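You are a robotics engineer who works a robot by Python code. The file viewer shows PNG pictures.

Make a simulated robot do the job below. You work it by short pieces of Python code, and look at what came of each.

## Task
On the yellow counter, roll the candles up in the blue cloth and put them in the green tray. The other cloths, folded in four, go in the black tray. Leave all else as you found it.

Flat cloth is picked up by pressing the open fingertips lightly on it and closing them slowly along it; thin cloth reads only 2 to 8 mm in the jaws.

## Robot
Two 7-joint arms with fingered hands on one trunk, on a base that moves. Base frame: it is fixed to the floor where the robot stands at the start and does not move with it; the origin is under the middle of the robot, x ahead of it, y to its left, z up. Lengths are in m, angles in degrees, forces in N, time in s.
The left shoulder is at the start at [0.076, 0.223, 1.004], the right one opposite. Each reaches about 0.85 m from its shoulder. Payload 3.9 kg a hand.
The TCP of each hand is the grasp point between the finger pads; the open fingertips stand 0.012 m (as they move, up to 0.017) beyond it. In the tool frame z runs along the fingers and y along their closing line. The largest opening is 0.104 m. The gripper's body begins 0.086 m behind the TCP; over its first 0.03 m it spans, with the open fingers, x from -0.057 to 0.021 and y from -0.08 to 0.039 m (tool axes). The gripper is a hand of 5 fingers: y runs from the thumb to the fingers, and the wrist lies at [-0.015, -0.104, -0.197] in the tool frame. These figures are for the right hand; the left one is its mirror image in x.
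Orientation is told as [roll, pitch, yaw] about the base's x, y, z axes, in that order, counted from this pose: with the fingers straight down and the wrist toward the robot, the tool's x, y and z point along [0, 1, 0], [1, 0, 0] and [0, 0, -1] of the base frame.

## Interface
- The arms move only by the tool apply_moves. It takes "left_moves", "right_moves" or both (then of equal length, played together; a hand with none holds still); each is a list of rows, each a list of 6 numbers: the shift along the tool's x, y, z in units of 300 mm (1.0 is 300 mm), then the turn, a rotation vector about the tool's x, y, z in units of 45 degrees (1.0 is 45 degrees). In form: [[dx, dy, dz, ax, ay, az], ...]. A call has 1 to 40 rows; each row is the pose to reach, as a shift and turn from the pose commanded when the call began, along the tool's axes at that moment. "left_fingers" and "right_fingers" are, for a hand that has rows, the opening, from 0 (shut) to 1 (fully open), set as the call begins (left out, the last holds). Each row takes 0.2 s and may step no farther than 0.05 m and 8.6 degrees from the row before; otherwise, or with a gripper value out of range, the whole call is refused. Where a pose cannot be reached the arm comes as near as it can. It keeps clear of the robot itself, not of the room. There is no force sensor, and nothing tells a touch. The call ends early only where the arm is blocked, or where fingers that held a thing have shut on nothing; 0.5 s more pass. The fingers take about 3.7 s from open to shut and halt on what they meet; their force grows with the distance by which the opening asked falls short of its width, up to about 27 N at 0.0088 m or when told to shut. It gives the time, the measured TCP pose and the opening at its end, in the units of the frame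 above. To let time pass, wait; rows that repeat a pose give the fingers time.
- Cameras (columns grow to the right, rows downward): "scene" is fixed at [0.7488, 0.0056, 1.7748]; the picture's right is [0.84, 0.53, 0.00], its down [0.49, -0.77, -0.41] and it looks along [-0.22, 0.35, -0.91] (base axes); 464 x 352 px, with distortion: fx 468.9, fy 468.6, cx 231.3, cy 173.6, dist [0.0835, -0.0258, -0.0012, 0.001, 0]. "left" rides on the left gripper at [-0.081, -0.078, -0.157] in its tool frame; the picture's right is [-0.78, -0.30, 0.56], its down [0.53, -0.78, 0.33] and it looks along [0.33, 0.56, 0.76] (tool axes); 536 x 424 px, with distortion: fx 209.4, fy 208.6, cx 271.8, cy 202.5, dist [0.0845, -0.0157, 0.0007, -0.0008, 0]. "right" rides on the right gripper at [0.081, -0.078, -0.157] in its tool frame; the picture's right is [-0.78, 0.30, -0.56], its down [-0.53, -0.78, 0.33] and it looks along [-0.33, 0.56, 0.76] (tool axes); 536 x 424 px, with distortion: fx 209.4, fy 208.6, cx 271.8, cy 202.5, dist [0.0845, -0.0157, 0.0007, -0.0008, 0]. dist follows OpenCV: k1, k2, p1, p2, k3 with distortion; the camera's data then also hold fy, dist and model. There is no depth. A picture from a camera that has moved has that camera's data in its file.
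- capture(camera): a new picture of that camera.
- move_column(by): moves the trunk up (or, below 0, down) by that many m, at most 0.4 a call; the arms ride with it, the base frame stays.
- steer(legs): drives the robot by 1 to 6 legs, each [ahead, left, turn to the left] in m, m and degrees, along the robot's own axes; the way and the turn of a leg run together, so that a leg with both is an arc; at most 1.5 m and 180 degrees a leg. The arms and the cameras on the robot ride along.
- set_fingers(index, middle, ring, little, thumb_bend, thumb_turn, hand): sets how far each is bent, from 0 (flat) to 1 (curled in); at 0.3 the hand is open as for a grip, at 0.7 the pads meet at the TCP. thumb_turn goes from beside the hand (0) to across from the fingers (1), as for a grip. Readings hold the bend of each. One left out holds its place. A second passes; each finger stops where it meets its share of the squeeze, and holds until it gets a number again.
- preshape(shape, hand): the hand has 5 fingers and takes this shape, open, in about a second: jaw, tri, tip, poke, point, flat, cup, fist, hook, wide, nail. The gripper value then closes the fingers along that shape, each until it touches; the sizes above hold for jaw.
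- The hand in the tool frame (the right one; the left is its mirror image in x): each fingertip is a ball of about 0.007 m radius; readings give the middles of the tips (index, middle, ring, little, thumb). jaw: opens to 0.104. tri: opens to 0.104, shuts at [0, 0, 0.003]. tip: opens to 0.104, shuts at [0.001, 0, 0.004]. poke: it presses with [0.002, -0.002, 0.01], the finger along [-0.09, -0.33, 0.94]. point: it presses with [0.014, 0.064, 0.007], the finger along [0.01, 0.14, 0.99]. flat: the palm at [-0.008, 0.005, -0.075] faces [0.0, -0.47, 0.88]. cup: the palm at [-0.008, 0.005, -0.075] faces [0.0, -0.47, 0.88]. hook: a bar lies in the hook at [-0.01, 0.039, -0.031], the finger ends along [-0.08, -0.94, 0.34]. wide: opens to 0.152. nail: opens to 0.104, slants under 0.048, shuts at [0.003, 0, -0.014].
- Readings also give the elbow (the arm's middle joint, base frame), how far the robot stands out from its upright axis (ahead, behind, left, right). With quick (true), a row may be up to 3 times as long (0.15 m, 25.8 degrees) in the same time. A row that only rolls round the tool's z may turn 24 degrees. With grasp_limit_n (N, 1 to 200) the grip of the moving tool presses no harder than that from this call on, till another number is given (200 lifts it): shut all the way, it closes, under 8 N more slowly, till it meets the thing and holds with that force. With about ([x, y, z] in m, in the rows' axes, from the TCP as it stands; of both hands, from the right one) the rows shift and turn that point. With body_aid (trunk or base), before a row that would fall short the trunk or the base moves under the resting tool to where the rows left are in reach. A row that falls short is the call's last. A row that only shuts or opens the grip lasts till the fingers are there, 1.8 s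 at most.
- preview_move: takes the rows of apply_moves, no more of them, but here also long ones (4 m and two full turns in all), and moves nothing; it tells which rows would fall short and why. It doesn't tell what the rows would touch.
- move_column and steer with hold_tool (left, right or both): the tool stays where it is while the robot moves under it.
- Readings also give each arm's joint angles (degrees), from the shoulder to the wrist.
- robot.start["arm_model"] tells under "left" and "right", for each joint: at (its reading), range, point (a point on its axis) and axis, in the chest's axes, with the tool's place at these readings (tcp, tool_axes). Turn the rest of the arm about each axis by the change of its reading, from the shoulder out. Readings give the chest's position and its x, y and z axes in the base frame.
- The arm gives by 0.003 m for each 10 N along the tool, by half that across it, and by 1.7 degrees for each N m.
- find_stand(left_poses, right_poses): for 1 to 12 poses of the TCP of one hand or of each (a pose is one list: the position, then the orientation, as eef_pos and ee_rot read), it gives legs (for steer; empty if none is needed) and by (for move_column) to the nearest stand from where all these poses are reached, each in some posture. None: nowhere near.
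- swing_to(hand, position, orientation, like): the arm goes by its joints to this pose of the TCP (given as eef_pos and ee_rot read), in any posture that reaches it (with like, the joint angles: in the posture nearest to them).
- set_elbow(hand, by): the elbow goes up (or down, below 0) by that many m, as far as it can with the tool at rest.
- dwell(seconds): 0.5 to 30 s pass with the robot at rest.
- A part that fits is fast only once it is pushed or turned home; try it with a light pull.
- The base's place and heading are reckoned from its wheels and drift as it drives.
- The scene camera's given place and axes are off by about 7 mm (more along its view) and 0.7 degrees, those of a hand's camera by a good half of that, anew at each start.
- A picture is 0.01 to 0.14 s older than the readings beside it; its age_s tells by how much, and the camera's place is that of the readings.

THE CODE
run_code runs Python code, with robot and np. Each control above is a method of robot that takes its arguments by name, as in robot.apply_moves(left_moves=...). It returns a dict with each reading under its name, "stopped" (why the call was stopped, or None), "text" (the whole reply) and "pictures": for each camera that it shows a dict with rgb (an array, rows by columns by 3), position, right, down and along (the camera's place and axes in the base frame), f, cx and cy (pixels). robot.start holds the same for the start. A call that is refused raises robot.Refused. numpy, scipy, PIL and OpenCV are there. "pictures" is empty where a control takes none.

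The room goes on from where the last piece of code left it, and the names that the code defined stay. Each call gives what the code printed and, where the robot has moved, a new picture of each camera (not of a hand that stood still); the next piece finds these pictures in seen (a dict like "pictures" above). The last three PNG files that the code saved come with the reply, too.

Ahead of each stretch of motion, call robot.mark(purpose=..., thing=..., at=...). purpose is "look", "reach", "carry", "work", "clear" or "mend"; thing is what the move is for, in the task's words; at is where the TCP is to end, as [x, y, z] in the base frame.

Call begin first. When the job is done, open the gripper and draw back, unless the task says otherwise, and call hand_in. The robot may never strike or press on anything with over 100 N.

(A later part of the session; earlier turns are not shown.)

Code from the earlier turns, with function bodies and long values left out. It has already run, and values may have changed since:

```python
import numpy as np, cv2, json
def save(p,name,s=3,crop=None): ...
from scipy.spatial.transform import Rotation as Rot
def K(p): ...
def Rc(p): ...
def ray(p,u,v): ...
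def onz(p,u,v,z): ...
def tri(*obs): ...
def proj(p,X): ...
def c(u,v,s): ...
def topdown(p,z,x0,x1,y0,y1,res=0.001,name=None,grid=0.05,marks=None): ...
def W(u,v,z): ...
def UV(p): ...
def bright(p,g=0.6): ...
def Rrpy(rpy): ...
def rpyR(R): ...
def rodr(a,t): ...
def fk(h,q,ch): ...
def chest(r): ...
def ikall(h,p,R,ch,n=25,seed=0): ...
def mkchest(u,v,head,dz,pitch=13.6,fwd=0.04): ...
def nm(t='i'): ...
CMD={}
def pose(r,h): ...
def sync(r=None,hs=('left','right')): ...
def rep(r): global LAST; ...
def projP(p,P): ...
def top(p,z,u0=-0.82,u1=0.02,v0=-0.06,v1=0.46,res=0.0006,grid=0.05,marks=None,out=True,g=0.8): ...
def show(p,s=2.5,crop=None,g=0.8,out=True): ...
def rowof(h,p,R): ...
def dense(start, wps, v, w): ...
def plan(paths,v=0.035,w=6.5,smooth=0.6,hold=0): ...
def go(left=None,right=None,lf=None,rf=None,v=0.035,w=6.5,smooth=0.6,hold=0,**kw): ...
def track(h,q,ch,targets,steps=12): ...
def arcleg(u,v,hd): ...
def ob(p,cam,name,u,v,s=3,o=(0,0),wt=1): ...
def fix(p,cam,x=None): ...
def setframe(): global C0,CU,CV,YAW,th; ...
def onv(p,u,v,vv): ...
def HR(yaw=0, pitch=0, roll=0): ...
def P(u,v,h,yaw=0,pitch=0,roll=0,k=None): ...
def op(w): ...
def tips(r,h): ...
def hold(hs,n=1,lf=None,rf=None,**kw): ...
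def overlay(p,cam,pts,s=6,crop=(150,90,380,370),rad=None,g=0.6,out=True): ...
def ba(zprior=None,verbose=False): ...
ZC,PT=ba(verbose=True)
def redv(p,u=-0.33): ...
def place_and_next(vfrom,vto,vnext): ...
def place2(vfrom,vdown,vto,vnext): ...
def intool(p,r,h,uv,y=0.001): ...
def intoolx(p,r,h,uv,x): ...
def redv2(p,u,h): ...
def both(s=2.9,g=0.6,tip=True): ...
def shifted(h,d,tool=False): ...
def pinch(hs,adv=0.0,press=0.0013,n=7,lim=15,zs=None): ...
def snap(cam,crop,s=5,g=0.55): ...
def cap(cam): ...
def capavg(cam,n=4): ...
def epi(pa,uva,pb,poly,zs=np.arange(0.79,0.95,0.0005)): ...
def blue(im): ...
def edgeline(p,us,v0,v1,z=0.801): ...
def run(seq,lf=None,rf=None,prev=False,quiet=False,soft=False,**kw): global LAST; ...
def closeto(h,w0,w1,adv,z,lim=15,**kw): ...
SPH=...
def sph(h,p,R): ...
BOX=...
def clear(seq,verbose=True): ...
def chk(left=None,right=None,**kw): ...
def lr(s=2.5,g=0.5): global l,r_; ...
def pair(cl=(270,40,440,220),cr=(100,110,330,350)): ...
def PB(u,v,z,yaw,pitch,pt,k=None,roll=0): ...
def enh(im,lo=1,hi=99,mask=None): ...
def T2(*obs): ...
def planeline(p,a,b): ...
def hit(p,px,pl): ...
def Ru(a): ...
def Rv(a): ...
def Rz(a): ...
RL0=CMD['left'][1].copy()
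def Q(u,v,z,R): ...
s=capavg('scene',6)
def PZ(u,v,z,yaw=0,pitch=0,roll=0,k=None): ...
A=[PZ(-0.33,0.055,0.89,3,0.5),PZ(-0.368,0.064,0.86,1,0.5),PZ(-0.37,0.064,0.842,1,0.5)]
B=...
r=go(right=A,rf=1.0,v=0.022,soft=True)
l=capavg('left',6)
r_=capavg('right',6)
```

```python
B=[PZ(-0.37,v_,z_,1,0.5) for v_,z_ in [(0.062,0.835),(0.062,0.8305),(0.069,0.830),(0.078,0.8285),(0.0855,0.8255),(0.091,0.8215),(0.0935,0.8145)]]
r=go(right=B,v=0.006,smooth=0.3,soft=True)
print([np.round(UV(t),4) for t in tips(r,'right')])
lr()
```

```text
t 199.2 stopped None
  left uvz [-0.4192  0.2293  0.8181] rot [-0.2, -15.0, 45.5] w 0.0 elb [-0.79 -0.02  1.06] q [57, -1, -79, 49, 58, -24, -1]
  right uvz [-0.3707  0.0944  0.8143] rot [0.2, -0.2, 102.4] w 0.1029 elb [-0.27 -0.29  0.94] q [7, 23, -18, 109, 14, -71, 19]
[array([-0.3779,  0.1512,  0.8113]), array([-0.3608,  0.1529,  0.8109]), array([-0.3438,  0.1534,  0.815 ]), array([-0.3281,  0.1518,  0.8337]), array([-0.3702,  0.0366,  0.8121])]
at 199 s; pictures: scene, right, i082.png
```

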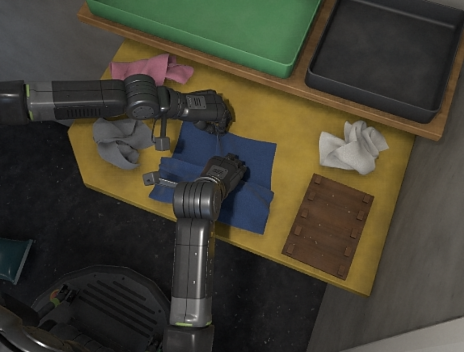

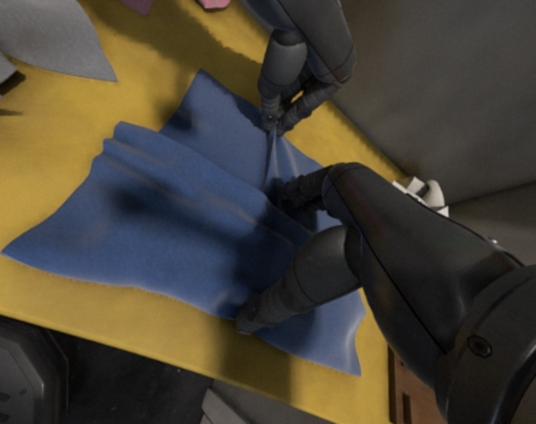

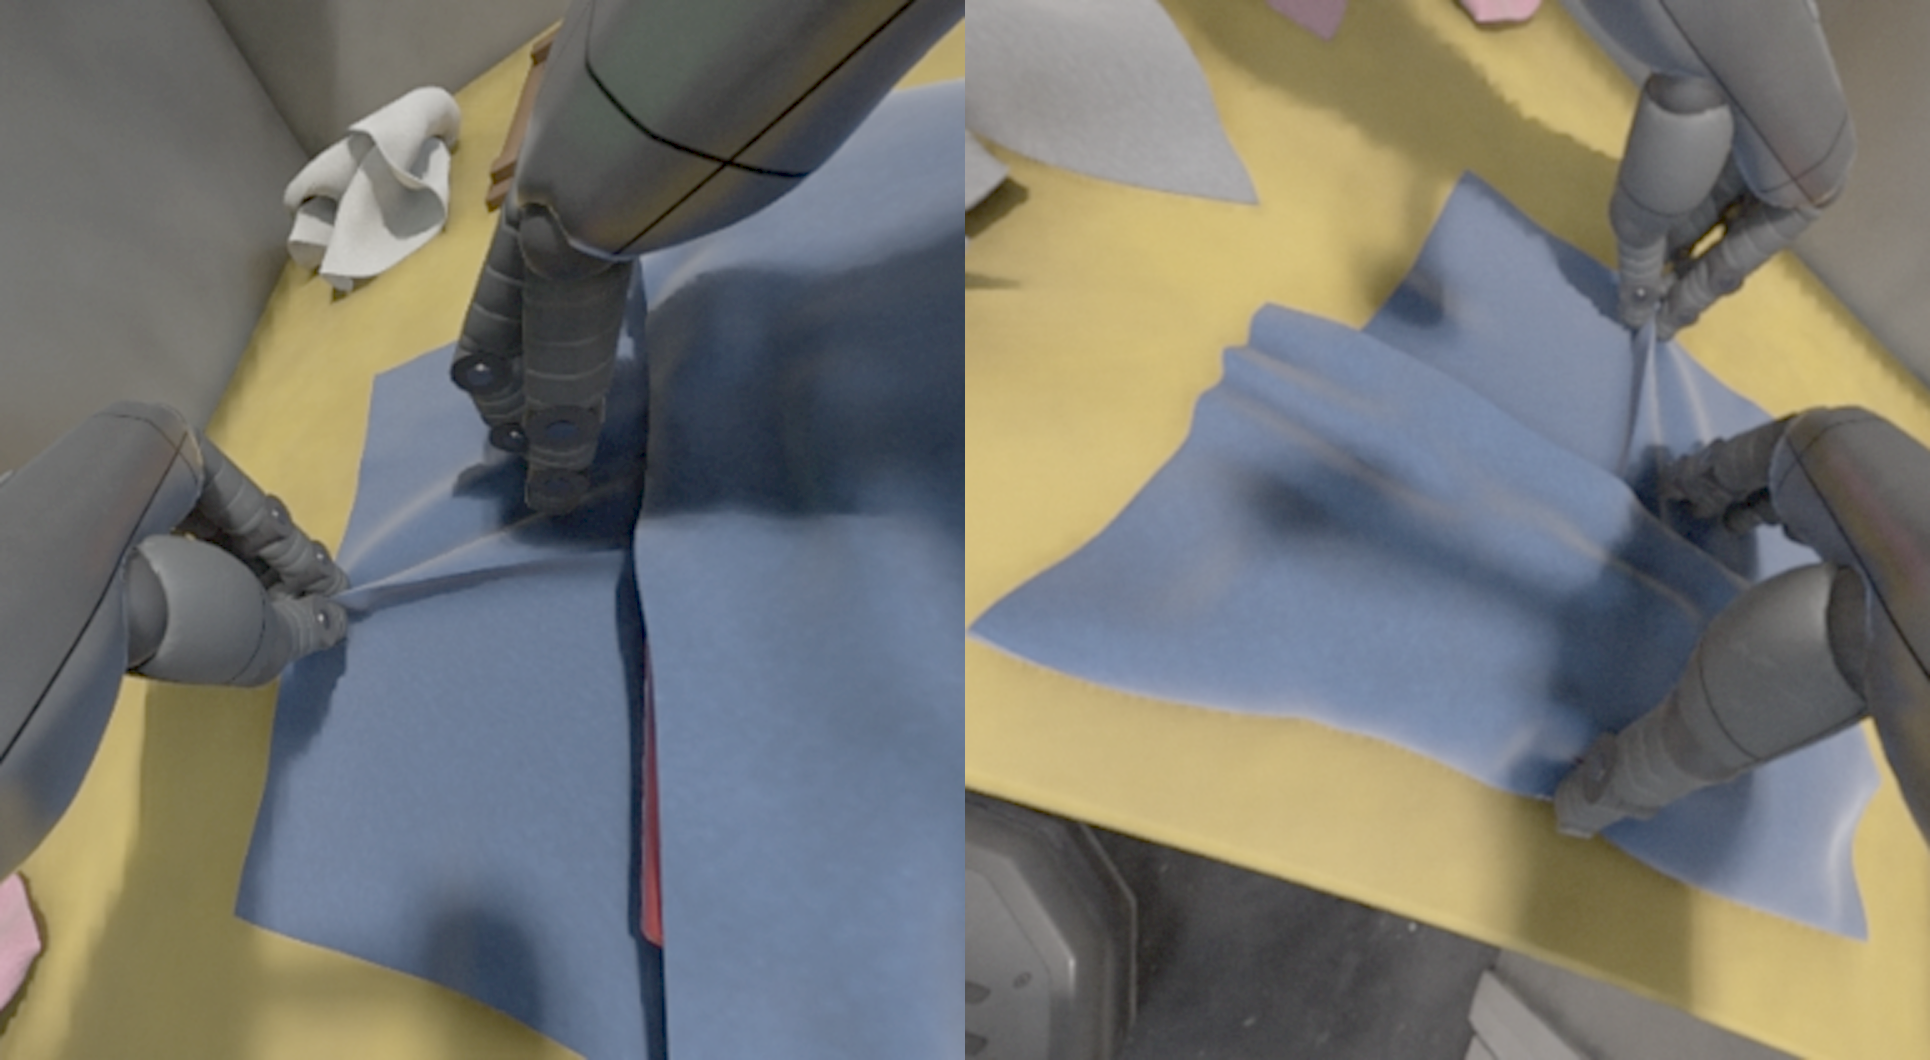

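```python
n=11
Rs=[]; Ls=[]
p0=np.array([-0.4192,0.2293,0.8181]); p1=np.array([-0.420,0.238,0.856])
for i in range(1,n+1):
    f_=i/n
    Rs.append(PZ(-0.37,0.0935-0.0295*max(0,(i-1))/(n-1),0.8145-0.0018*min(1,i/2),1,0.5))
    g_=max(0,(i-3))/(n-3)
    Ls.append(Q(*(p0+(p1-p0)*g_),Ru(6*g_)@RL0))
chk(left=[Ls[-1]],right=[Rs[-1]])
print(plan({'left':Ls[:2],'right':Rs[:2]}) if False else '')
def rows_direct(left=None,right=None,lf=None,rf=None,**kw):
    a={}
    for h,seq,f in (('left',left,lf),('right',right,rf)):
        if seq is None: continue
        p_,R_=CMD[h]
        rows=[]
        for x in seq:
            d=R_.T@(np.array(x[0])-p_)/0.3; w=Rot.from_matrix(R_.T@x[1]).as_rotvec()*180/np.pi/45
            rows.append([float(y) for y in np.r_[d,w]])
        a[h+'_moves']=rows
        if f is not None: a[h+'_fingers']=float(f)
    return a
import dis
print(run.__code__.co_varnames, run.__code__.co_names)
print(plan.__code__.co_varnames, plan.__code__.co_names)
x=plan({'right':Rs[:3]}); print(type(x), {k:(len(v),type(v[0])) for k,v in x.items()} if isinstance(x,dict) else x)
```

```text
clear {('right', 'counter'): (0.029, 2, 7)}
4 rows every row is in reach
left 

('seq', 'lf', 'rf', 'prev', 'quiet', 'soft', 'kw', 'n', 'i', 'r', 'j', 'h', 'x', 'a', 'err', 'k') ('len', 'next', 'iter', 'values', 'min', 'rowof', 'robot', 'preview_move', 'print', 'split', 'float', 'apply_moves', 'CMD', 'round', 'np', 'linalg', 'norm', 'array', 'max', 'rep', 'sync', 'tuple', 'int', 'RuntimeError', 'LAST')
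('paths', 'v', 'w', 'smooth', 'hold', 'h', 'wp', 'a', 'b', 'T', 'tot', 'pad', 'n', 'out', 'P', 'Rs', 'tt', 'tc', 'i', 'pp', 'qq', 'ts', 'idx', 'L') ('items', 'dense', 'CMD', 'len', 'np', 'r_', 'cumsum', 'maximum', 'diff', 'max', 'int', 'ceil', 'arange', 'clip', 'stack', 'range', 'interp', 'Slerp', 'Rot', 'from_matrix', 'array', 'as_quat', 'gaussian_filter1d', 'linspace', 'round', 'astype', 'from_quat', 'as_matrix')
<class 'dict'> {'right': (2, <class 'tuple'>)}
at 199 s; pictures: scene
```

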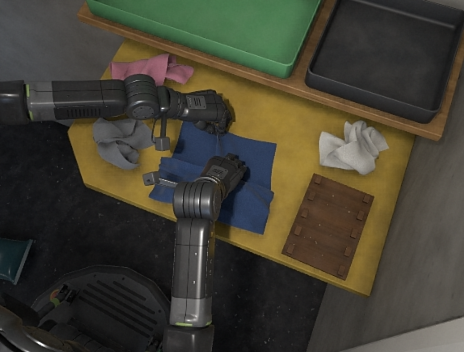

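```python
robot.mark(purpose='work',thing='blue cloth',at=[float(x) for x in Rs[-1][0]])
r=run({'left':Ls,'right':Rs},rf=op(0.05),soft=True)
print([np.round(UV(t),4) for t in tips(r,'right')])
s=capavg('scene',4); show(s,9,crop=(140,110,290,240),g=0.6)
lr()
```

```text
t 202.7 stopped None
  left uvz [-0.4202  0.2374  0.8557] rot [5.0, -18.1, 44.1] w 0.0 elb [-0.8  -0.02  1.07] q [57, 2, -76, 58, 43, -27, 9]
  right uvz [-0.3704  0.0652  0.8129] rot [0.1, -0.3, 102.3] w 0.0316 elb [-0.26 -0.32  0.94] q [2, 24, -18, 114, 13, -71, 20]
[array([-0.3774,  0.0827,  0.8091]), array([-0.3594,  0.0854,  0.8088]), array([-0.3443,  0.0962,  0.8129]), array([-0.3289,  0.1029,  0.8255]), array([-0.3701,  0.0368,  0.8097])]
at 204 s; pictures: scene, right, left, im083.png, i084.png
```

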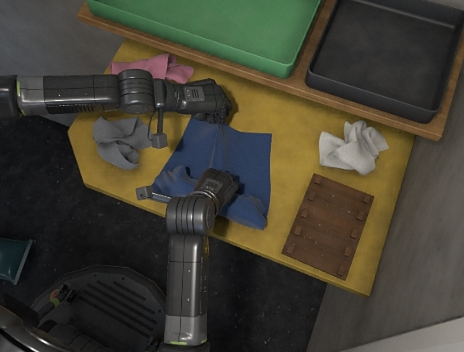

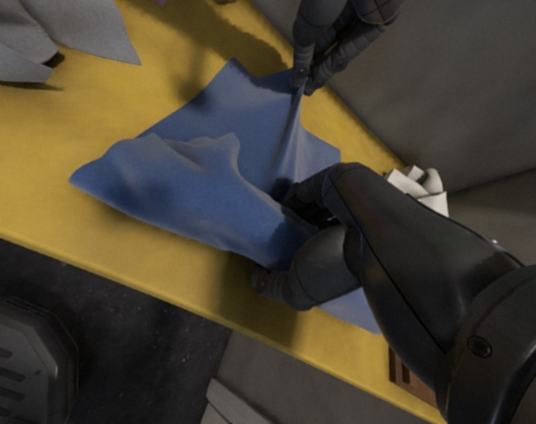

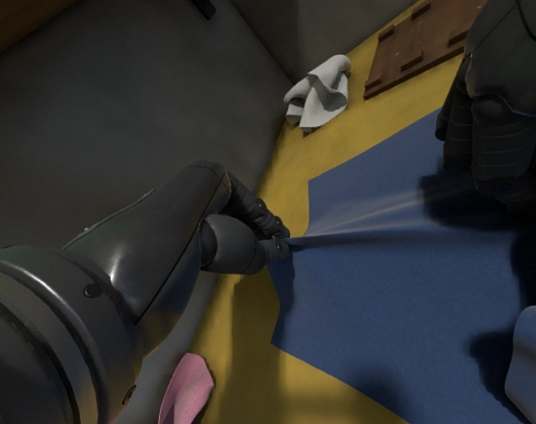

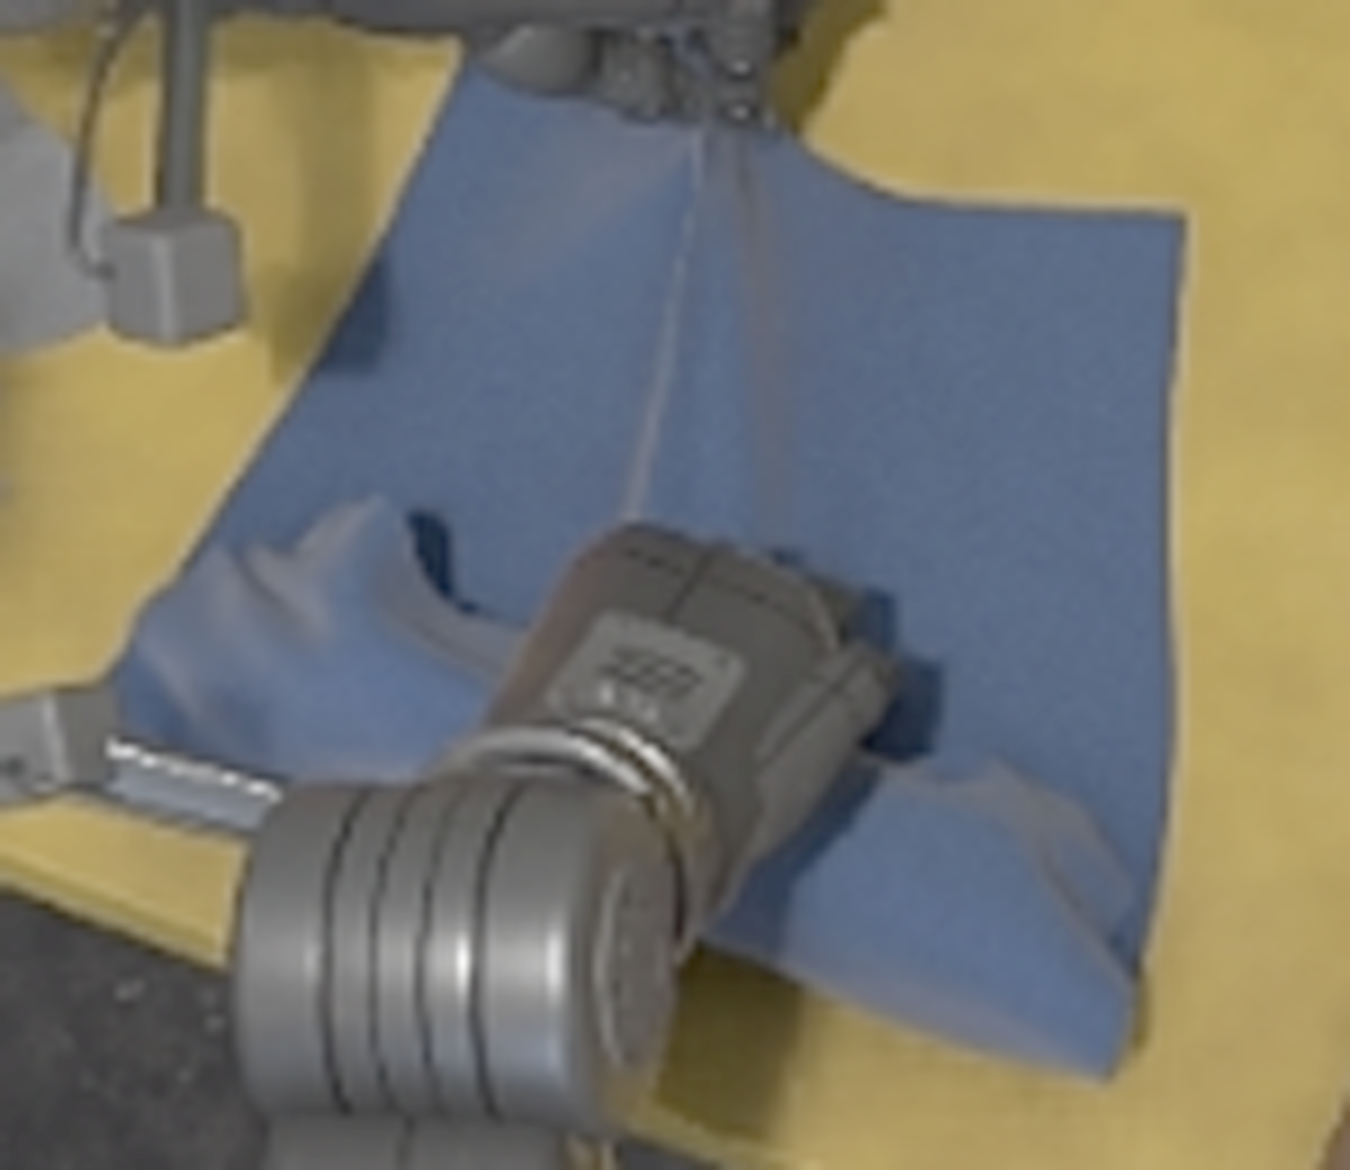

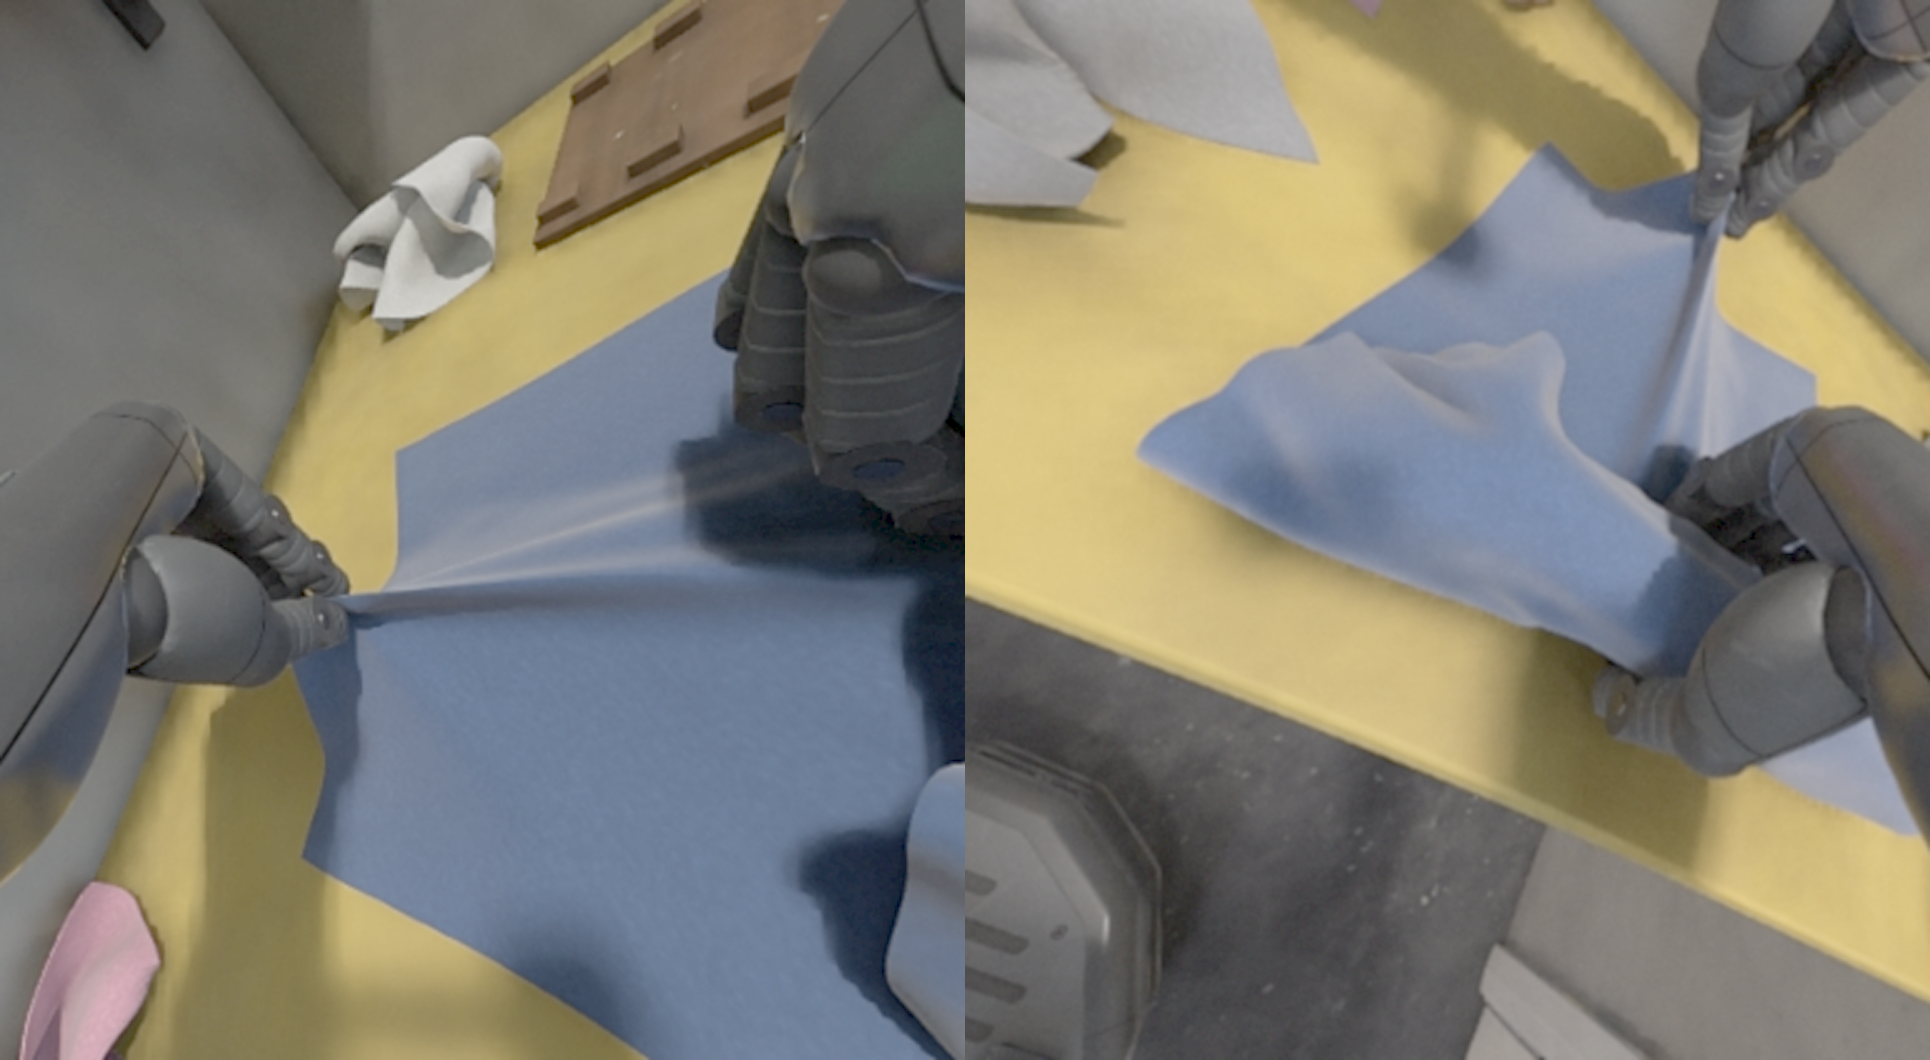

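```python
s=capavg('scene',6); l=capavg('left',6); r_=capavg('right',6)
top(s,0.825,u0=-0.56,u1=-0.2,v0=-0.02,v1=0.26,res=0.00025,grid=0.02,g=0.6)
top(r_,0.825,u0=-0.56,u1=-0.2,v0=-0.02,v1=0.26,res=0.00025,grid=0.02,g=0.6)
show(l,3.5,g=0.4)
```

```text
at 204 s; pictures: top085.png, top086.png, im087.png
```

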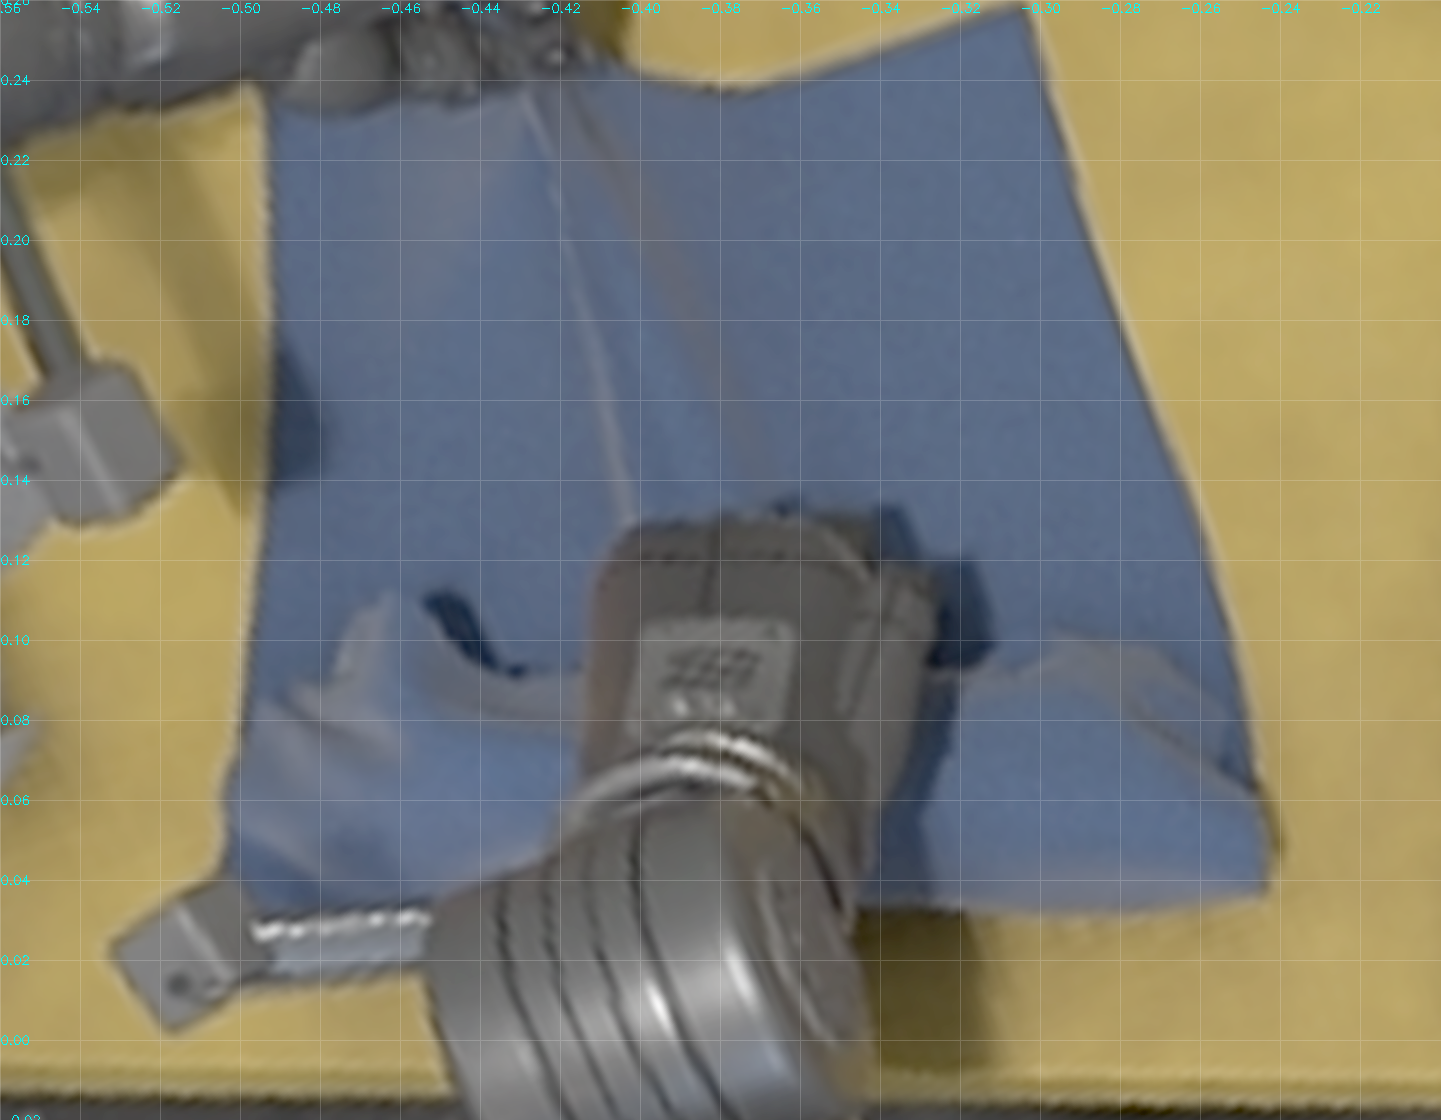

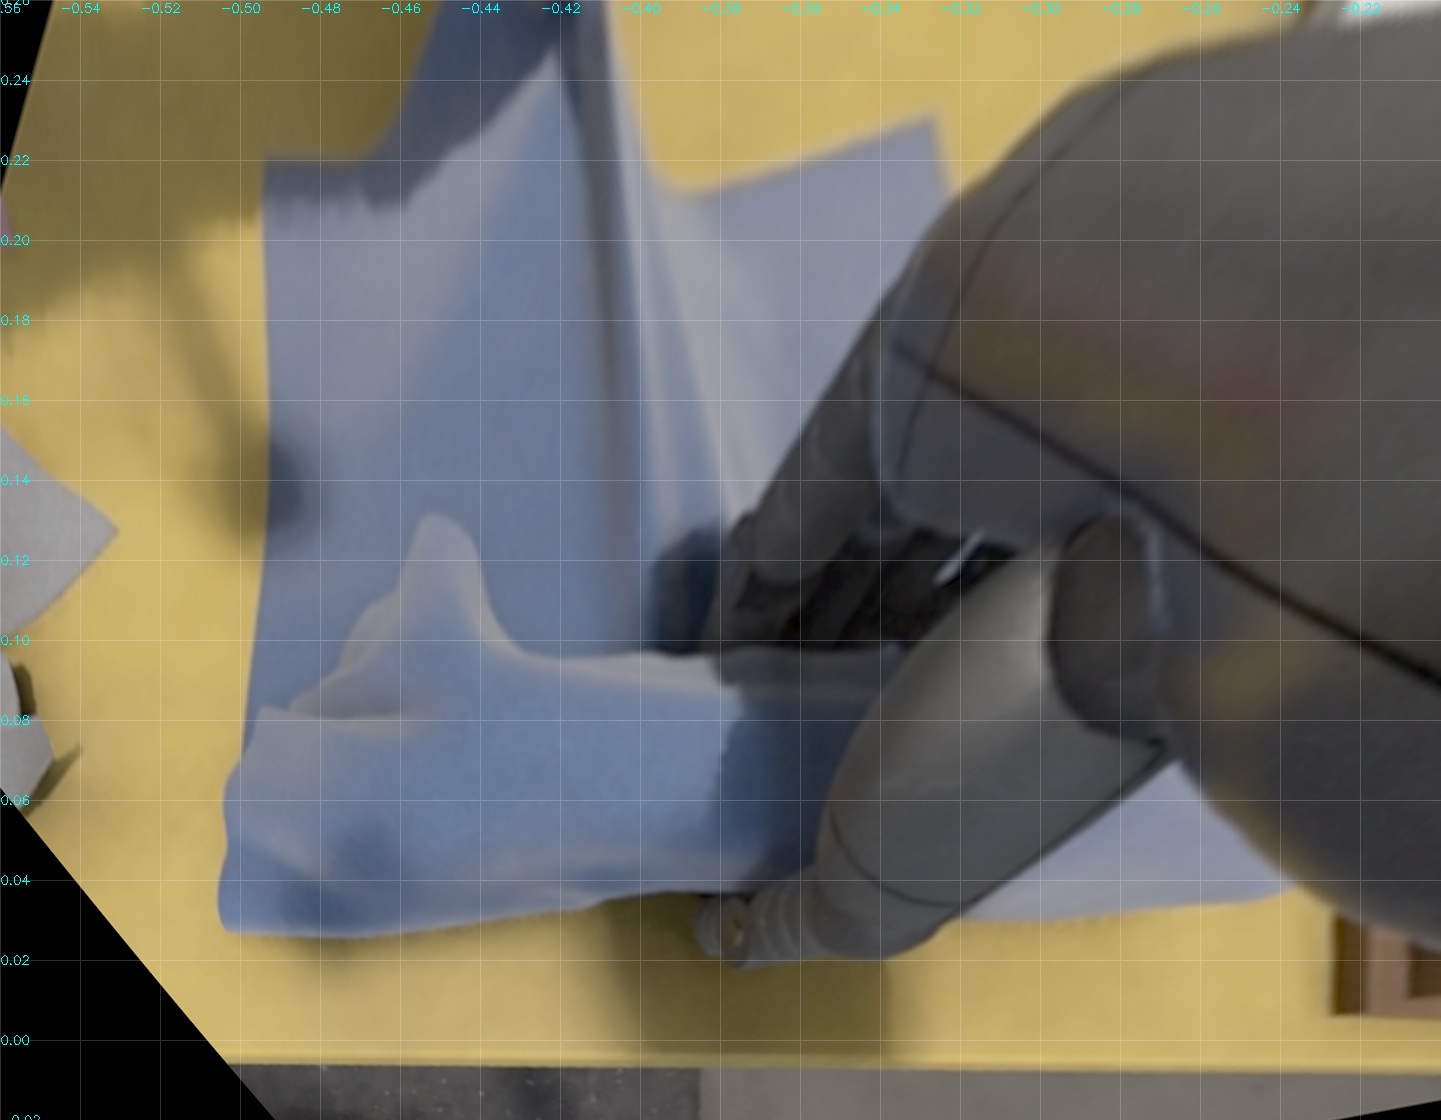

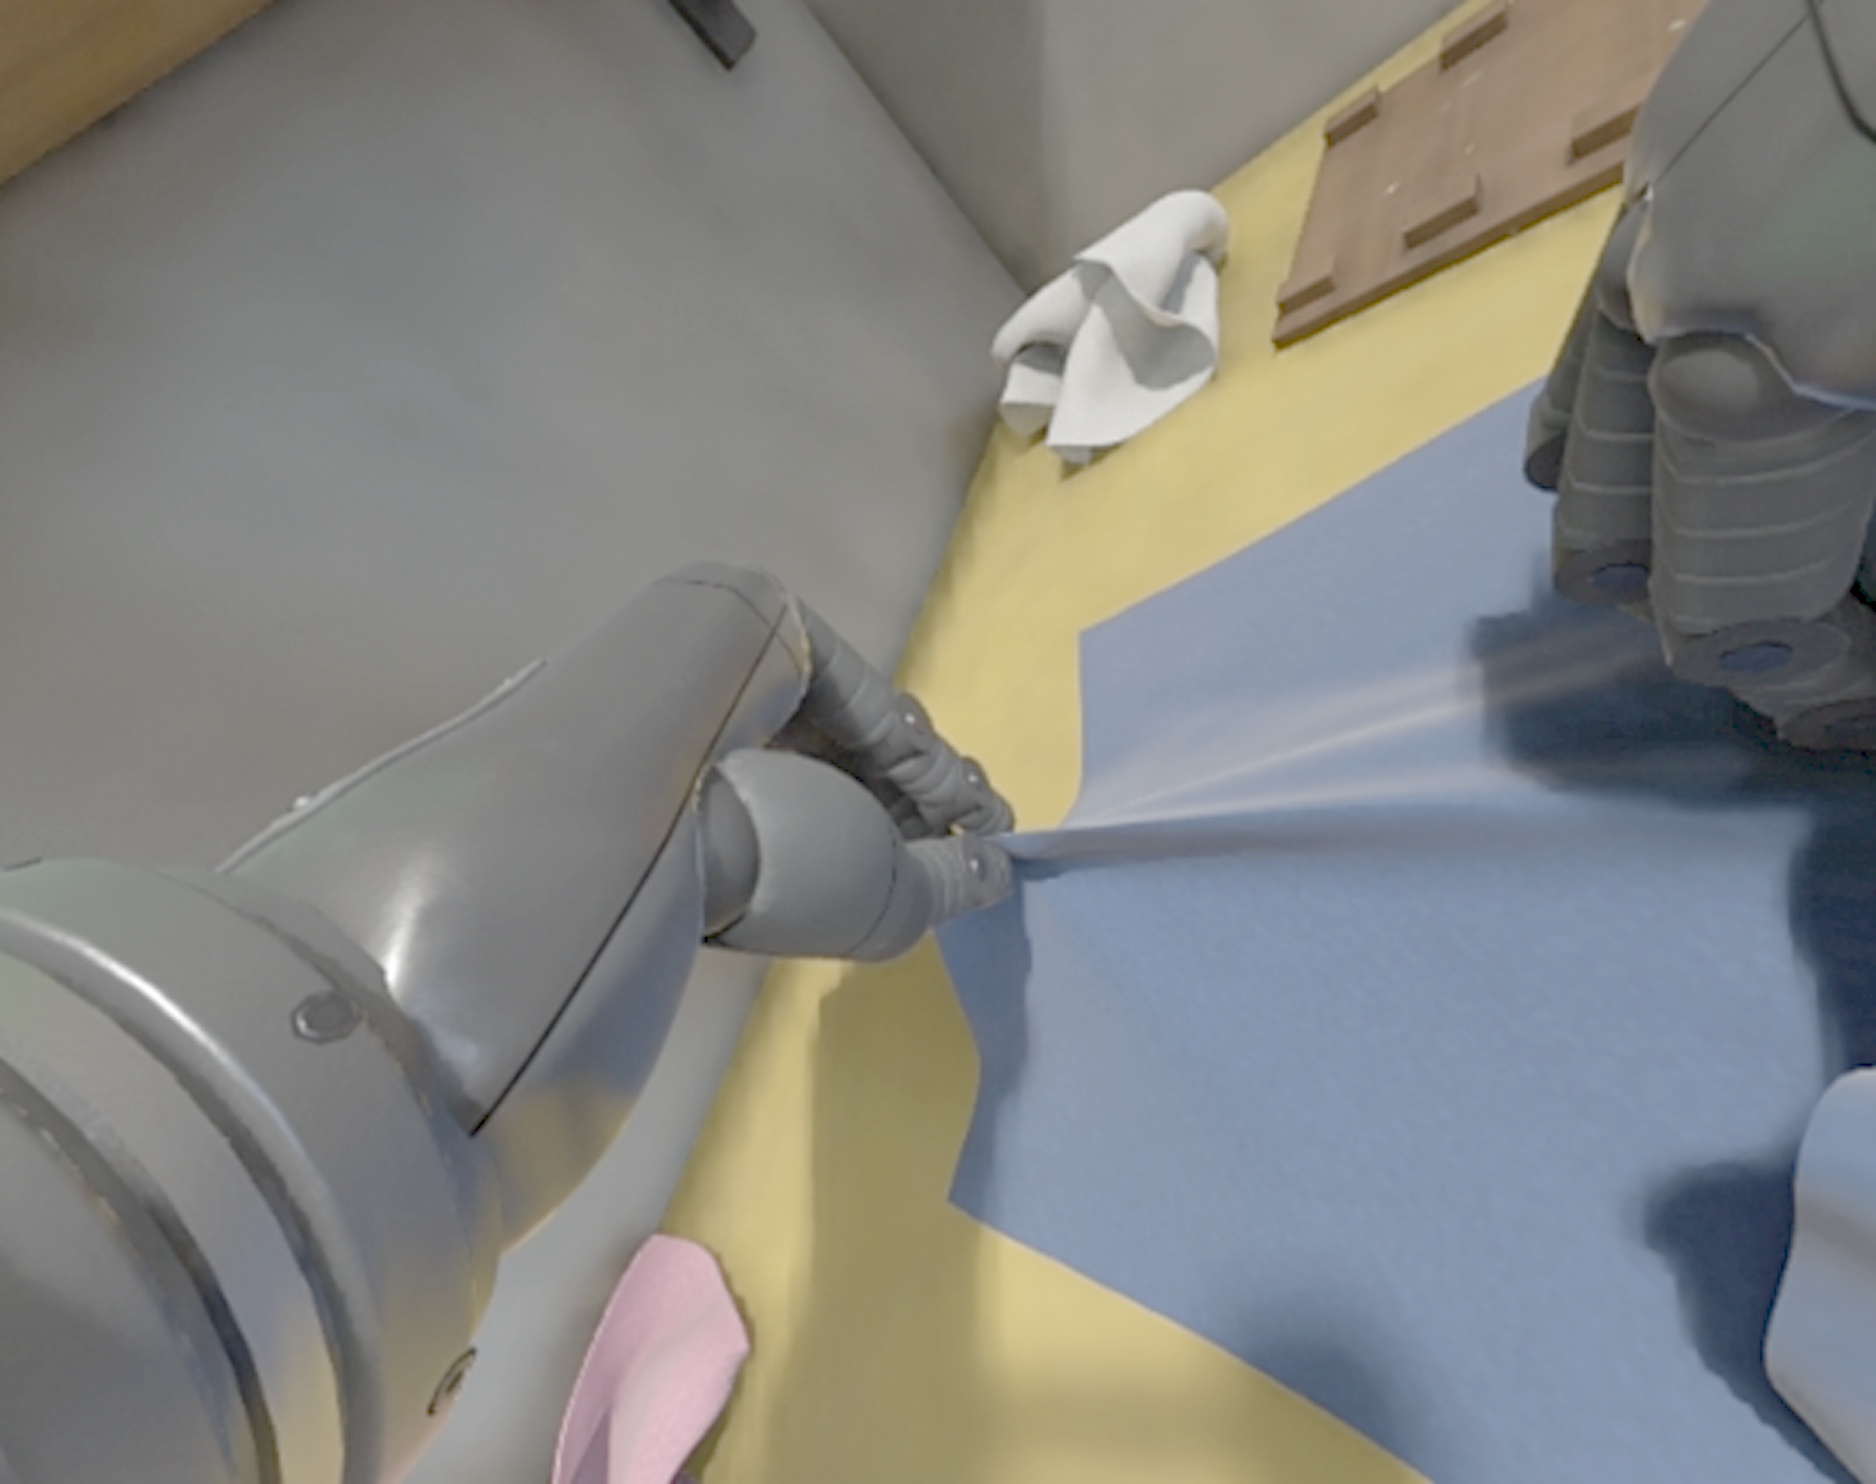

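```python
def LA(a,L,u,rot,B=(0.093,0.801)): return Q(u,B[0]+L*np.cos(np.radians(a)),B[1]+L*np.sin(np.radians(a)),Ru(rot)@RL0)
S1L=[LA(36,0.176,-0.42,18)]; S1R=[PZ(-0.37,0.09,0.8138,1,0.5)]
S2L=[LA(a,0.175,-0.42,18+i*0.6) for i,a in enumerate([36.5,37,38,39,40.5])]+[LA(44,0.175,-0.42,22),LA(48,0.175,-0.419,23),LA(52,0.175,-0.418,24),LA(56,0.175,-0.417,25),LA(61,0.174,-0.416,27),LA(67,0.173,-0.415,29),LA(74,0.171,-0.413,32),LA(81,0.169,-0.411,35),LA(85,0.168,-0.41,37)]
S2R=[PZ(-0.37,0.09,z_,1,0.5) for z_ in [0.8138,0.815,0.817,0.8195,0.824]]+[PZ(-0.37,0.091,0.833,1,0.5),PZ(-0.368,0.089,0.845,1,2),PZ(-0.362,0.082,0.858,2,4),PZ(-0.345,0.066,0.872,3,5),PZ(-0.32,0.048,0.886,4,5),PZ(-0.293,0.032,0.90,5,5),PZ(-0.27,0.02,0.91,6,5),PZ(-0.256,0.012,0.916,6,5),PZ(-0.25,0.01,0.918,6,5)]
print(len(S2L),len(S2R))
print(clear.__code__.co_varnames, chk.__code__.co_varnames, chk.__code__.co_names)
print(SPH,BOX)
print(clear({'left':S1L+S2L,'right':S1R+S2R}))
```

```text
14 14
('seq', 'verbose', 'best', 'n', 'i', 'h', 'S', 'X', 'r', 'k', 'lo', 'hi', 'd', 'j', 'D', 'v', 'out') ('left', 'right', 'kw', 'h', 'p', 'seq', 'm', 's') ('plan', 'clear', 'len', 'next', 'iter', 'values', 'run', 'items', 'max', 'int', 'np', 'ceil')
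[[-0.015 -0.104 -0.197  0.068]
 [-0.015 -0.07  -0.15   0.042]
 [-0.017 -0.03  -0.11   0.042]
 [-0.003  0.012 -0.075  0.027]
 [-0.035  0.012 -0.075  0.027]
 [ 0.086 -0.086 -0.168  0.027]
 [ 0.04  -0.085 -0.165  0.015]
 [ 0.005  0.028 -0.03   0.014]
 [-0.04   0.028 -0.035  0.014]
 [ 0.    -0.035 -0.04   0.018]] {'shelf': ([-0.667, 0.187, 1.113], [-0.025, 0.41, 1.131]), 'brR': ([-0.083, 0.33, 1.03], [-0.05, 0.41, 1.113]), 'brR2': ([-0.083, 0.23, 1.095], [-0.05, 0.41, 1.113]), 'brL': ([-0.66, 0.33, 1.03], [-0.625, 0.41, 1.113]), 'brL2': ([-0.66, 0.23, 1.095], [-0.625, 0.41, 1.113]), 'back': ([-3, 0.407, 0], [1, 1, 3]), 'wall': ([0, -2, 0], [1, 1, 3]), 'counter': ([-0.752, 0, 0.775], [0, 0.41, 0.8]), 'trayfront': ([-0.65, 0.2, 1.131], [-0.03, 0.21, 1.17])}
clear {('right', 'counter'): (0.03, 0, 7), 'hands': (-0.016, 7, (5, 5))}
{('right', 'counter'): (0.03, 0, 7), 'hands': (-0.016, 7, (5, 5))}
at 204 s; pictures: none, as the robot has not moved
```

```python
def cams(L,R):
    a=L[0]+L[1]@np.array([-0.086,-0.086,-0.168]); b=R[0]+R[1]@np.array([0.086,-0.086,-0.168]); return np.round(UV(a),3),np.round(UV(b),3),round(np.linalg.norm(a-b),3)
S1L=[LA(34,0.176,-0.422,12)]; S1R=[PZ(-0.37,0.09,0.8138,1,0.5)]
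S2L=[LA(a,L_,u_,ro) for a,L_,u_,ro in [(34.5,.175,-.422,12),(35,.175,-.422,12),(36,.175,-.422,12),(37.5,.175,-.422,12),(40,.175,-.422,13),(43,.175,-.422,14),(46,.175,-.421,15),(50,.175,-.42,16),(54,.175,-.419,18),(59,.174,-.418,21),(65,.173,-.416,25),(73,.171,-.414,30),(81,.169,-.411,35),(85,.168,-.41,37)]]
S2R=[PZ(*x) for x in [(-0.37,0.09,0.8138,1,0.5),(-0.37,0.09,0.815,1,1),(-0.37,0.09,0.8175,1,2),(-0.37,0.09,0.8205,1,4),(-0.37,0.09,0.8255,1,7),(-0.369,0.09,0.834,1,11),(-0.366,0.088,0.845,2,15),(-0.358,0.081,0.857,3,17),(-0.341,0.066,0.871,4,17),(-0.318,0.05,0.885,5,15),(-0.292,0.038,0.898,5,12),(-0.27,0.03,0.908,6,9),(-0.256,0.026,0.914,6,7),(-0.25,0.025,0.916,6,6)]]
for a,b in zip(S1L+S2L,S1R+S2R): print(cams(a,b))
clear({'left':S1L+S2L,'right':S1R+S2R})
run({'left':plan({'left':S1L,'right':S1R})['left']+S2L,'right':plan({'left':S1L,'right':S1R})['right']+S2R},prev=True)
```

```text
(array([-0.479,  0.071,  1.007]), array([-0.454,  0.001,  0.981]), np.float64(0.078))
(array([-0.479,  0.069,  1.008]), array([-0.454,  0.001,  0.981]), np.float64(0.077))
(array([-0.479,  0.068,  1.009]), array([-0.454, -0.   ,  0.981]), np.float64(0.078))
(array([-0.479,  0.067,  1.011]), array([-0.454, -0.003,  0.982]), np.float64(0.079))
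(array([-0.479,  0.064,  1.015]), array([-0.454, -0.009,  0.982]), np.float64(0.084))
(array([-0.479,  0.057,  1.018]), array([-0.454, -0.017,  0.982]), np.float64(0.086))
(array([-0.479,  0.049,  1.022]), array([-0.453, -0.028,  0.983]), np.float64(0.09))
(array([-0.478,  0.041,  1.025]), array([-0.448, -0.041,  0.985]), np.float64(0.097))
(array([-0.477,  0.03 ,  1.03 ]), array([-0.437, -0.055,  0.993]), np.float64(0.101))
(array([-0.476,  0.017,  1.032]), array([-0.418, -0.071,  1.007]), np.float64(0.109))
(array([-0.475, -0.   ,  1.03 ]), array([-0.393, -0.084,  1.025]), np.float64(0.117))
(array([-0.473, -0.022,  1.025]), array([-0.367, -0.088,  1.044]), np.float64(0.126))
(array([-0.471, -0.05 ,  1.015]), array([-0.344, -0.09 ,  1.06 ]), np.float64(0.141))
(array([-0.468, -0.077,  1.001]), array([-0.33 , -0.088,  1.07 ]), np.float64(0.154))
(array([-0.467, -0.09 ,  0.995]), array([-0.325, -0.087,  1.074]), np.float64(0.163))
clear {('left', 'shelf'): (0.017, 4, 0), ('right', 'counter'): (0.03, 0, 7), 'hands': (0.023, 1, (5, 5))}
17 rows every row is in reach
left
at 204 s; pictures: scene
```

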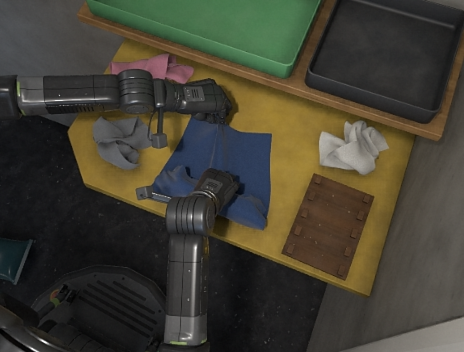

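```python
robot.mark(purpose='work',thing='blue cloth',at=[float(x) for x in S2L[-1][0]])
r=go(left=S1L,right=S1R,v=0.012,soft=True)
lr()
```

```text
t 205.5 stopped None
  left uvz [-0.4226  0.2389  0.8994] rot [10.5, -21.2, 42.2] w 0.0 elb [-0.82 -0.02  1.06] q [57, 5, -72, 68, 32, -32, 15]
  right uvz [-0.3705  0.0906  0.8135] rot [0.1, -0.2, 102.4] w 0.0322 elb [-0.26 -0.3   0.94] q [7, 23, -18, 110, 13, -71, 19]
at 206 s; pictures: scene, right, left, i088.png
```

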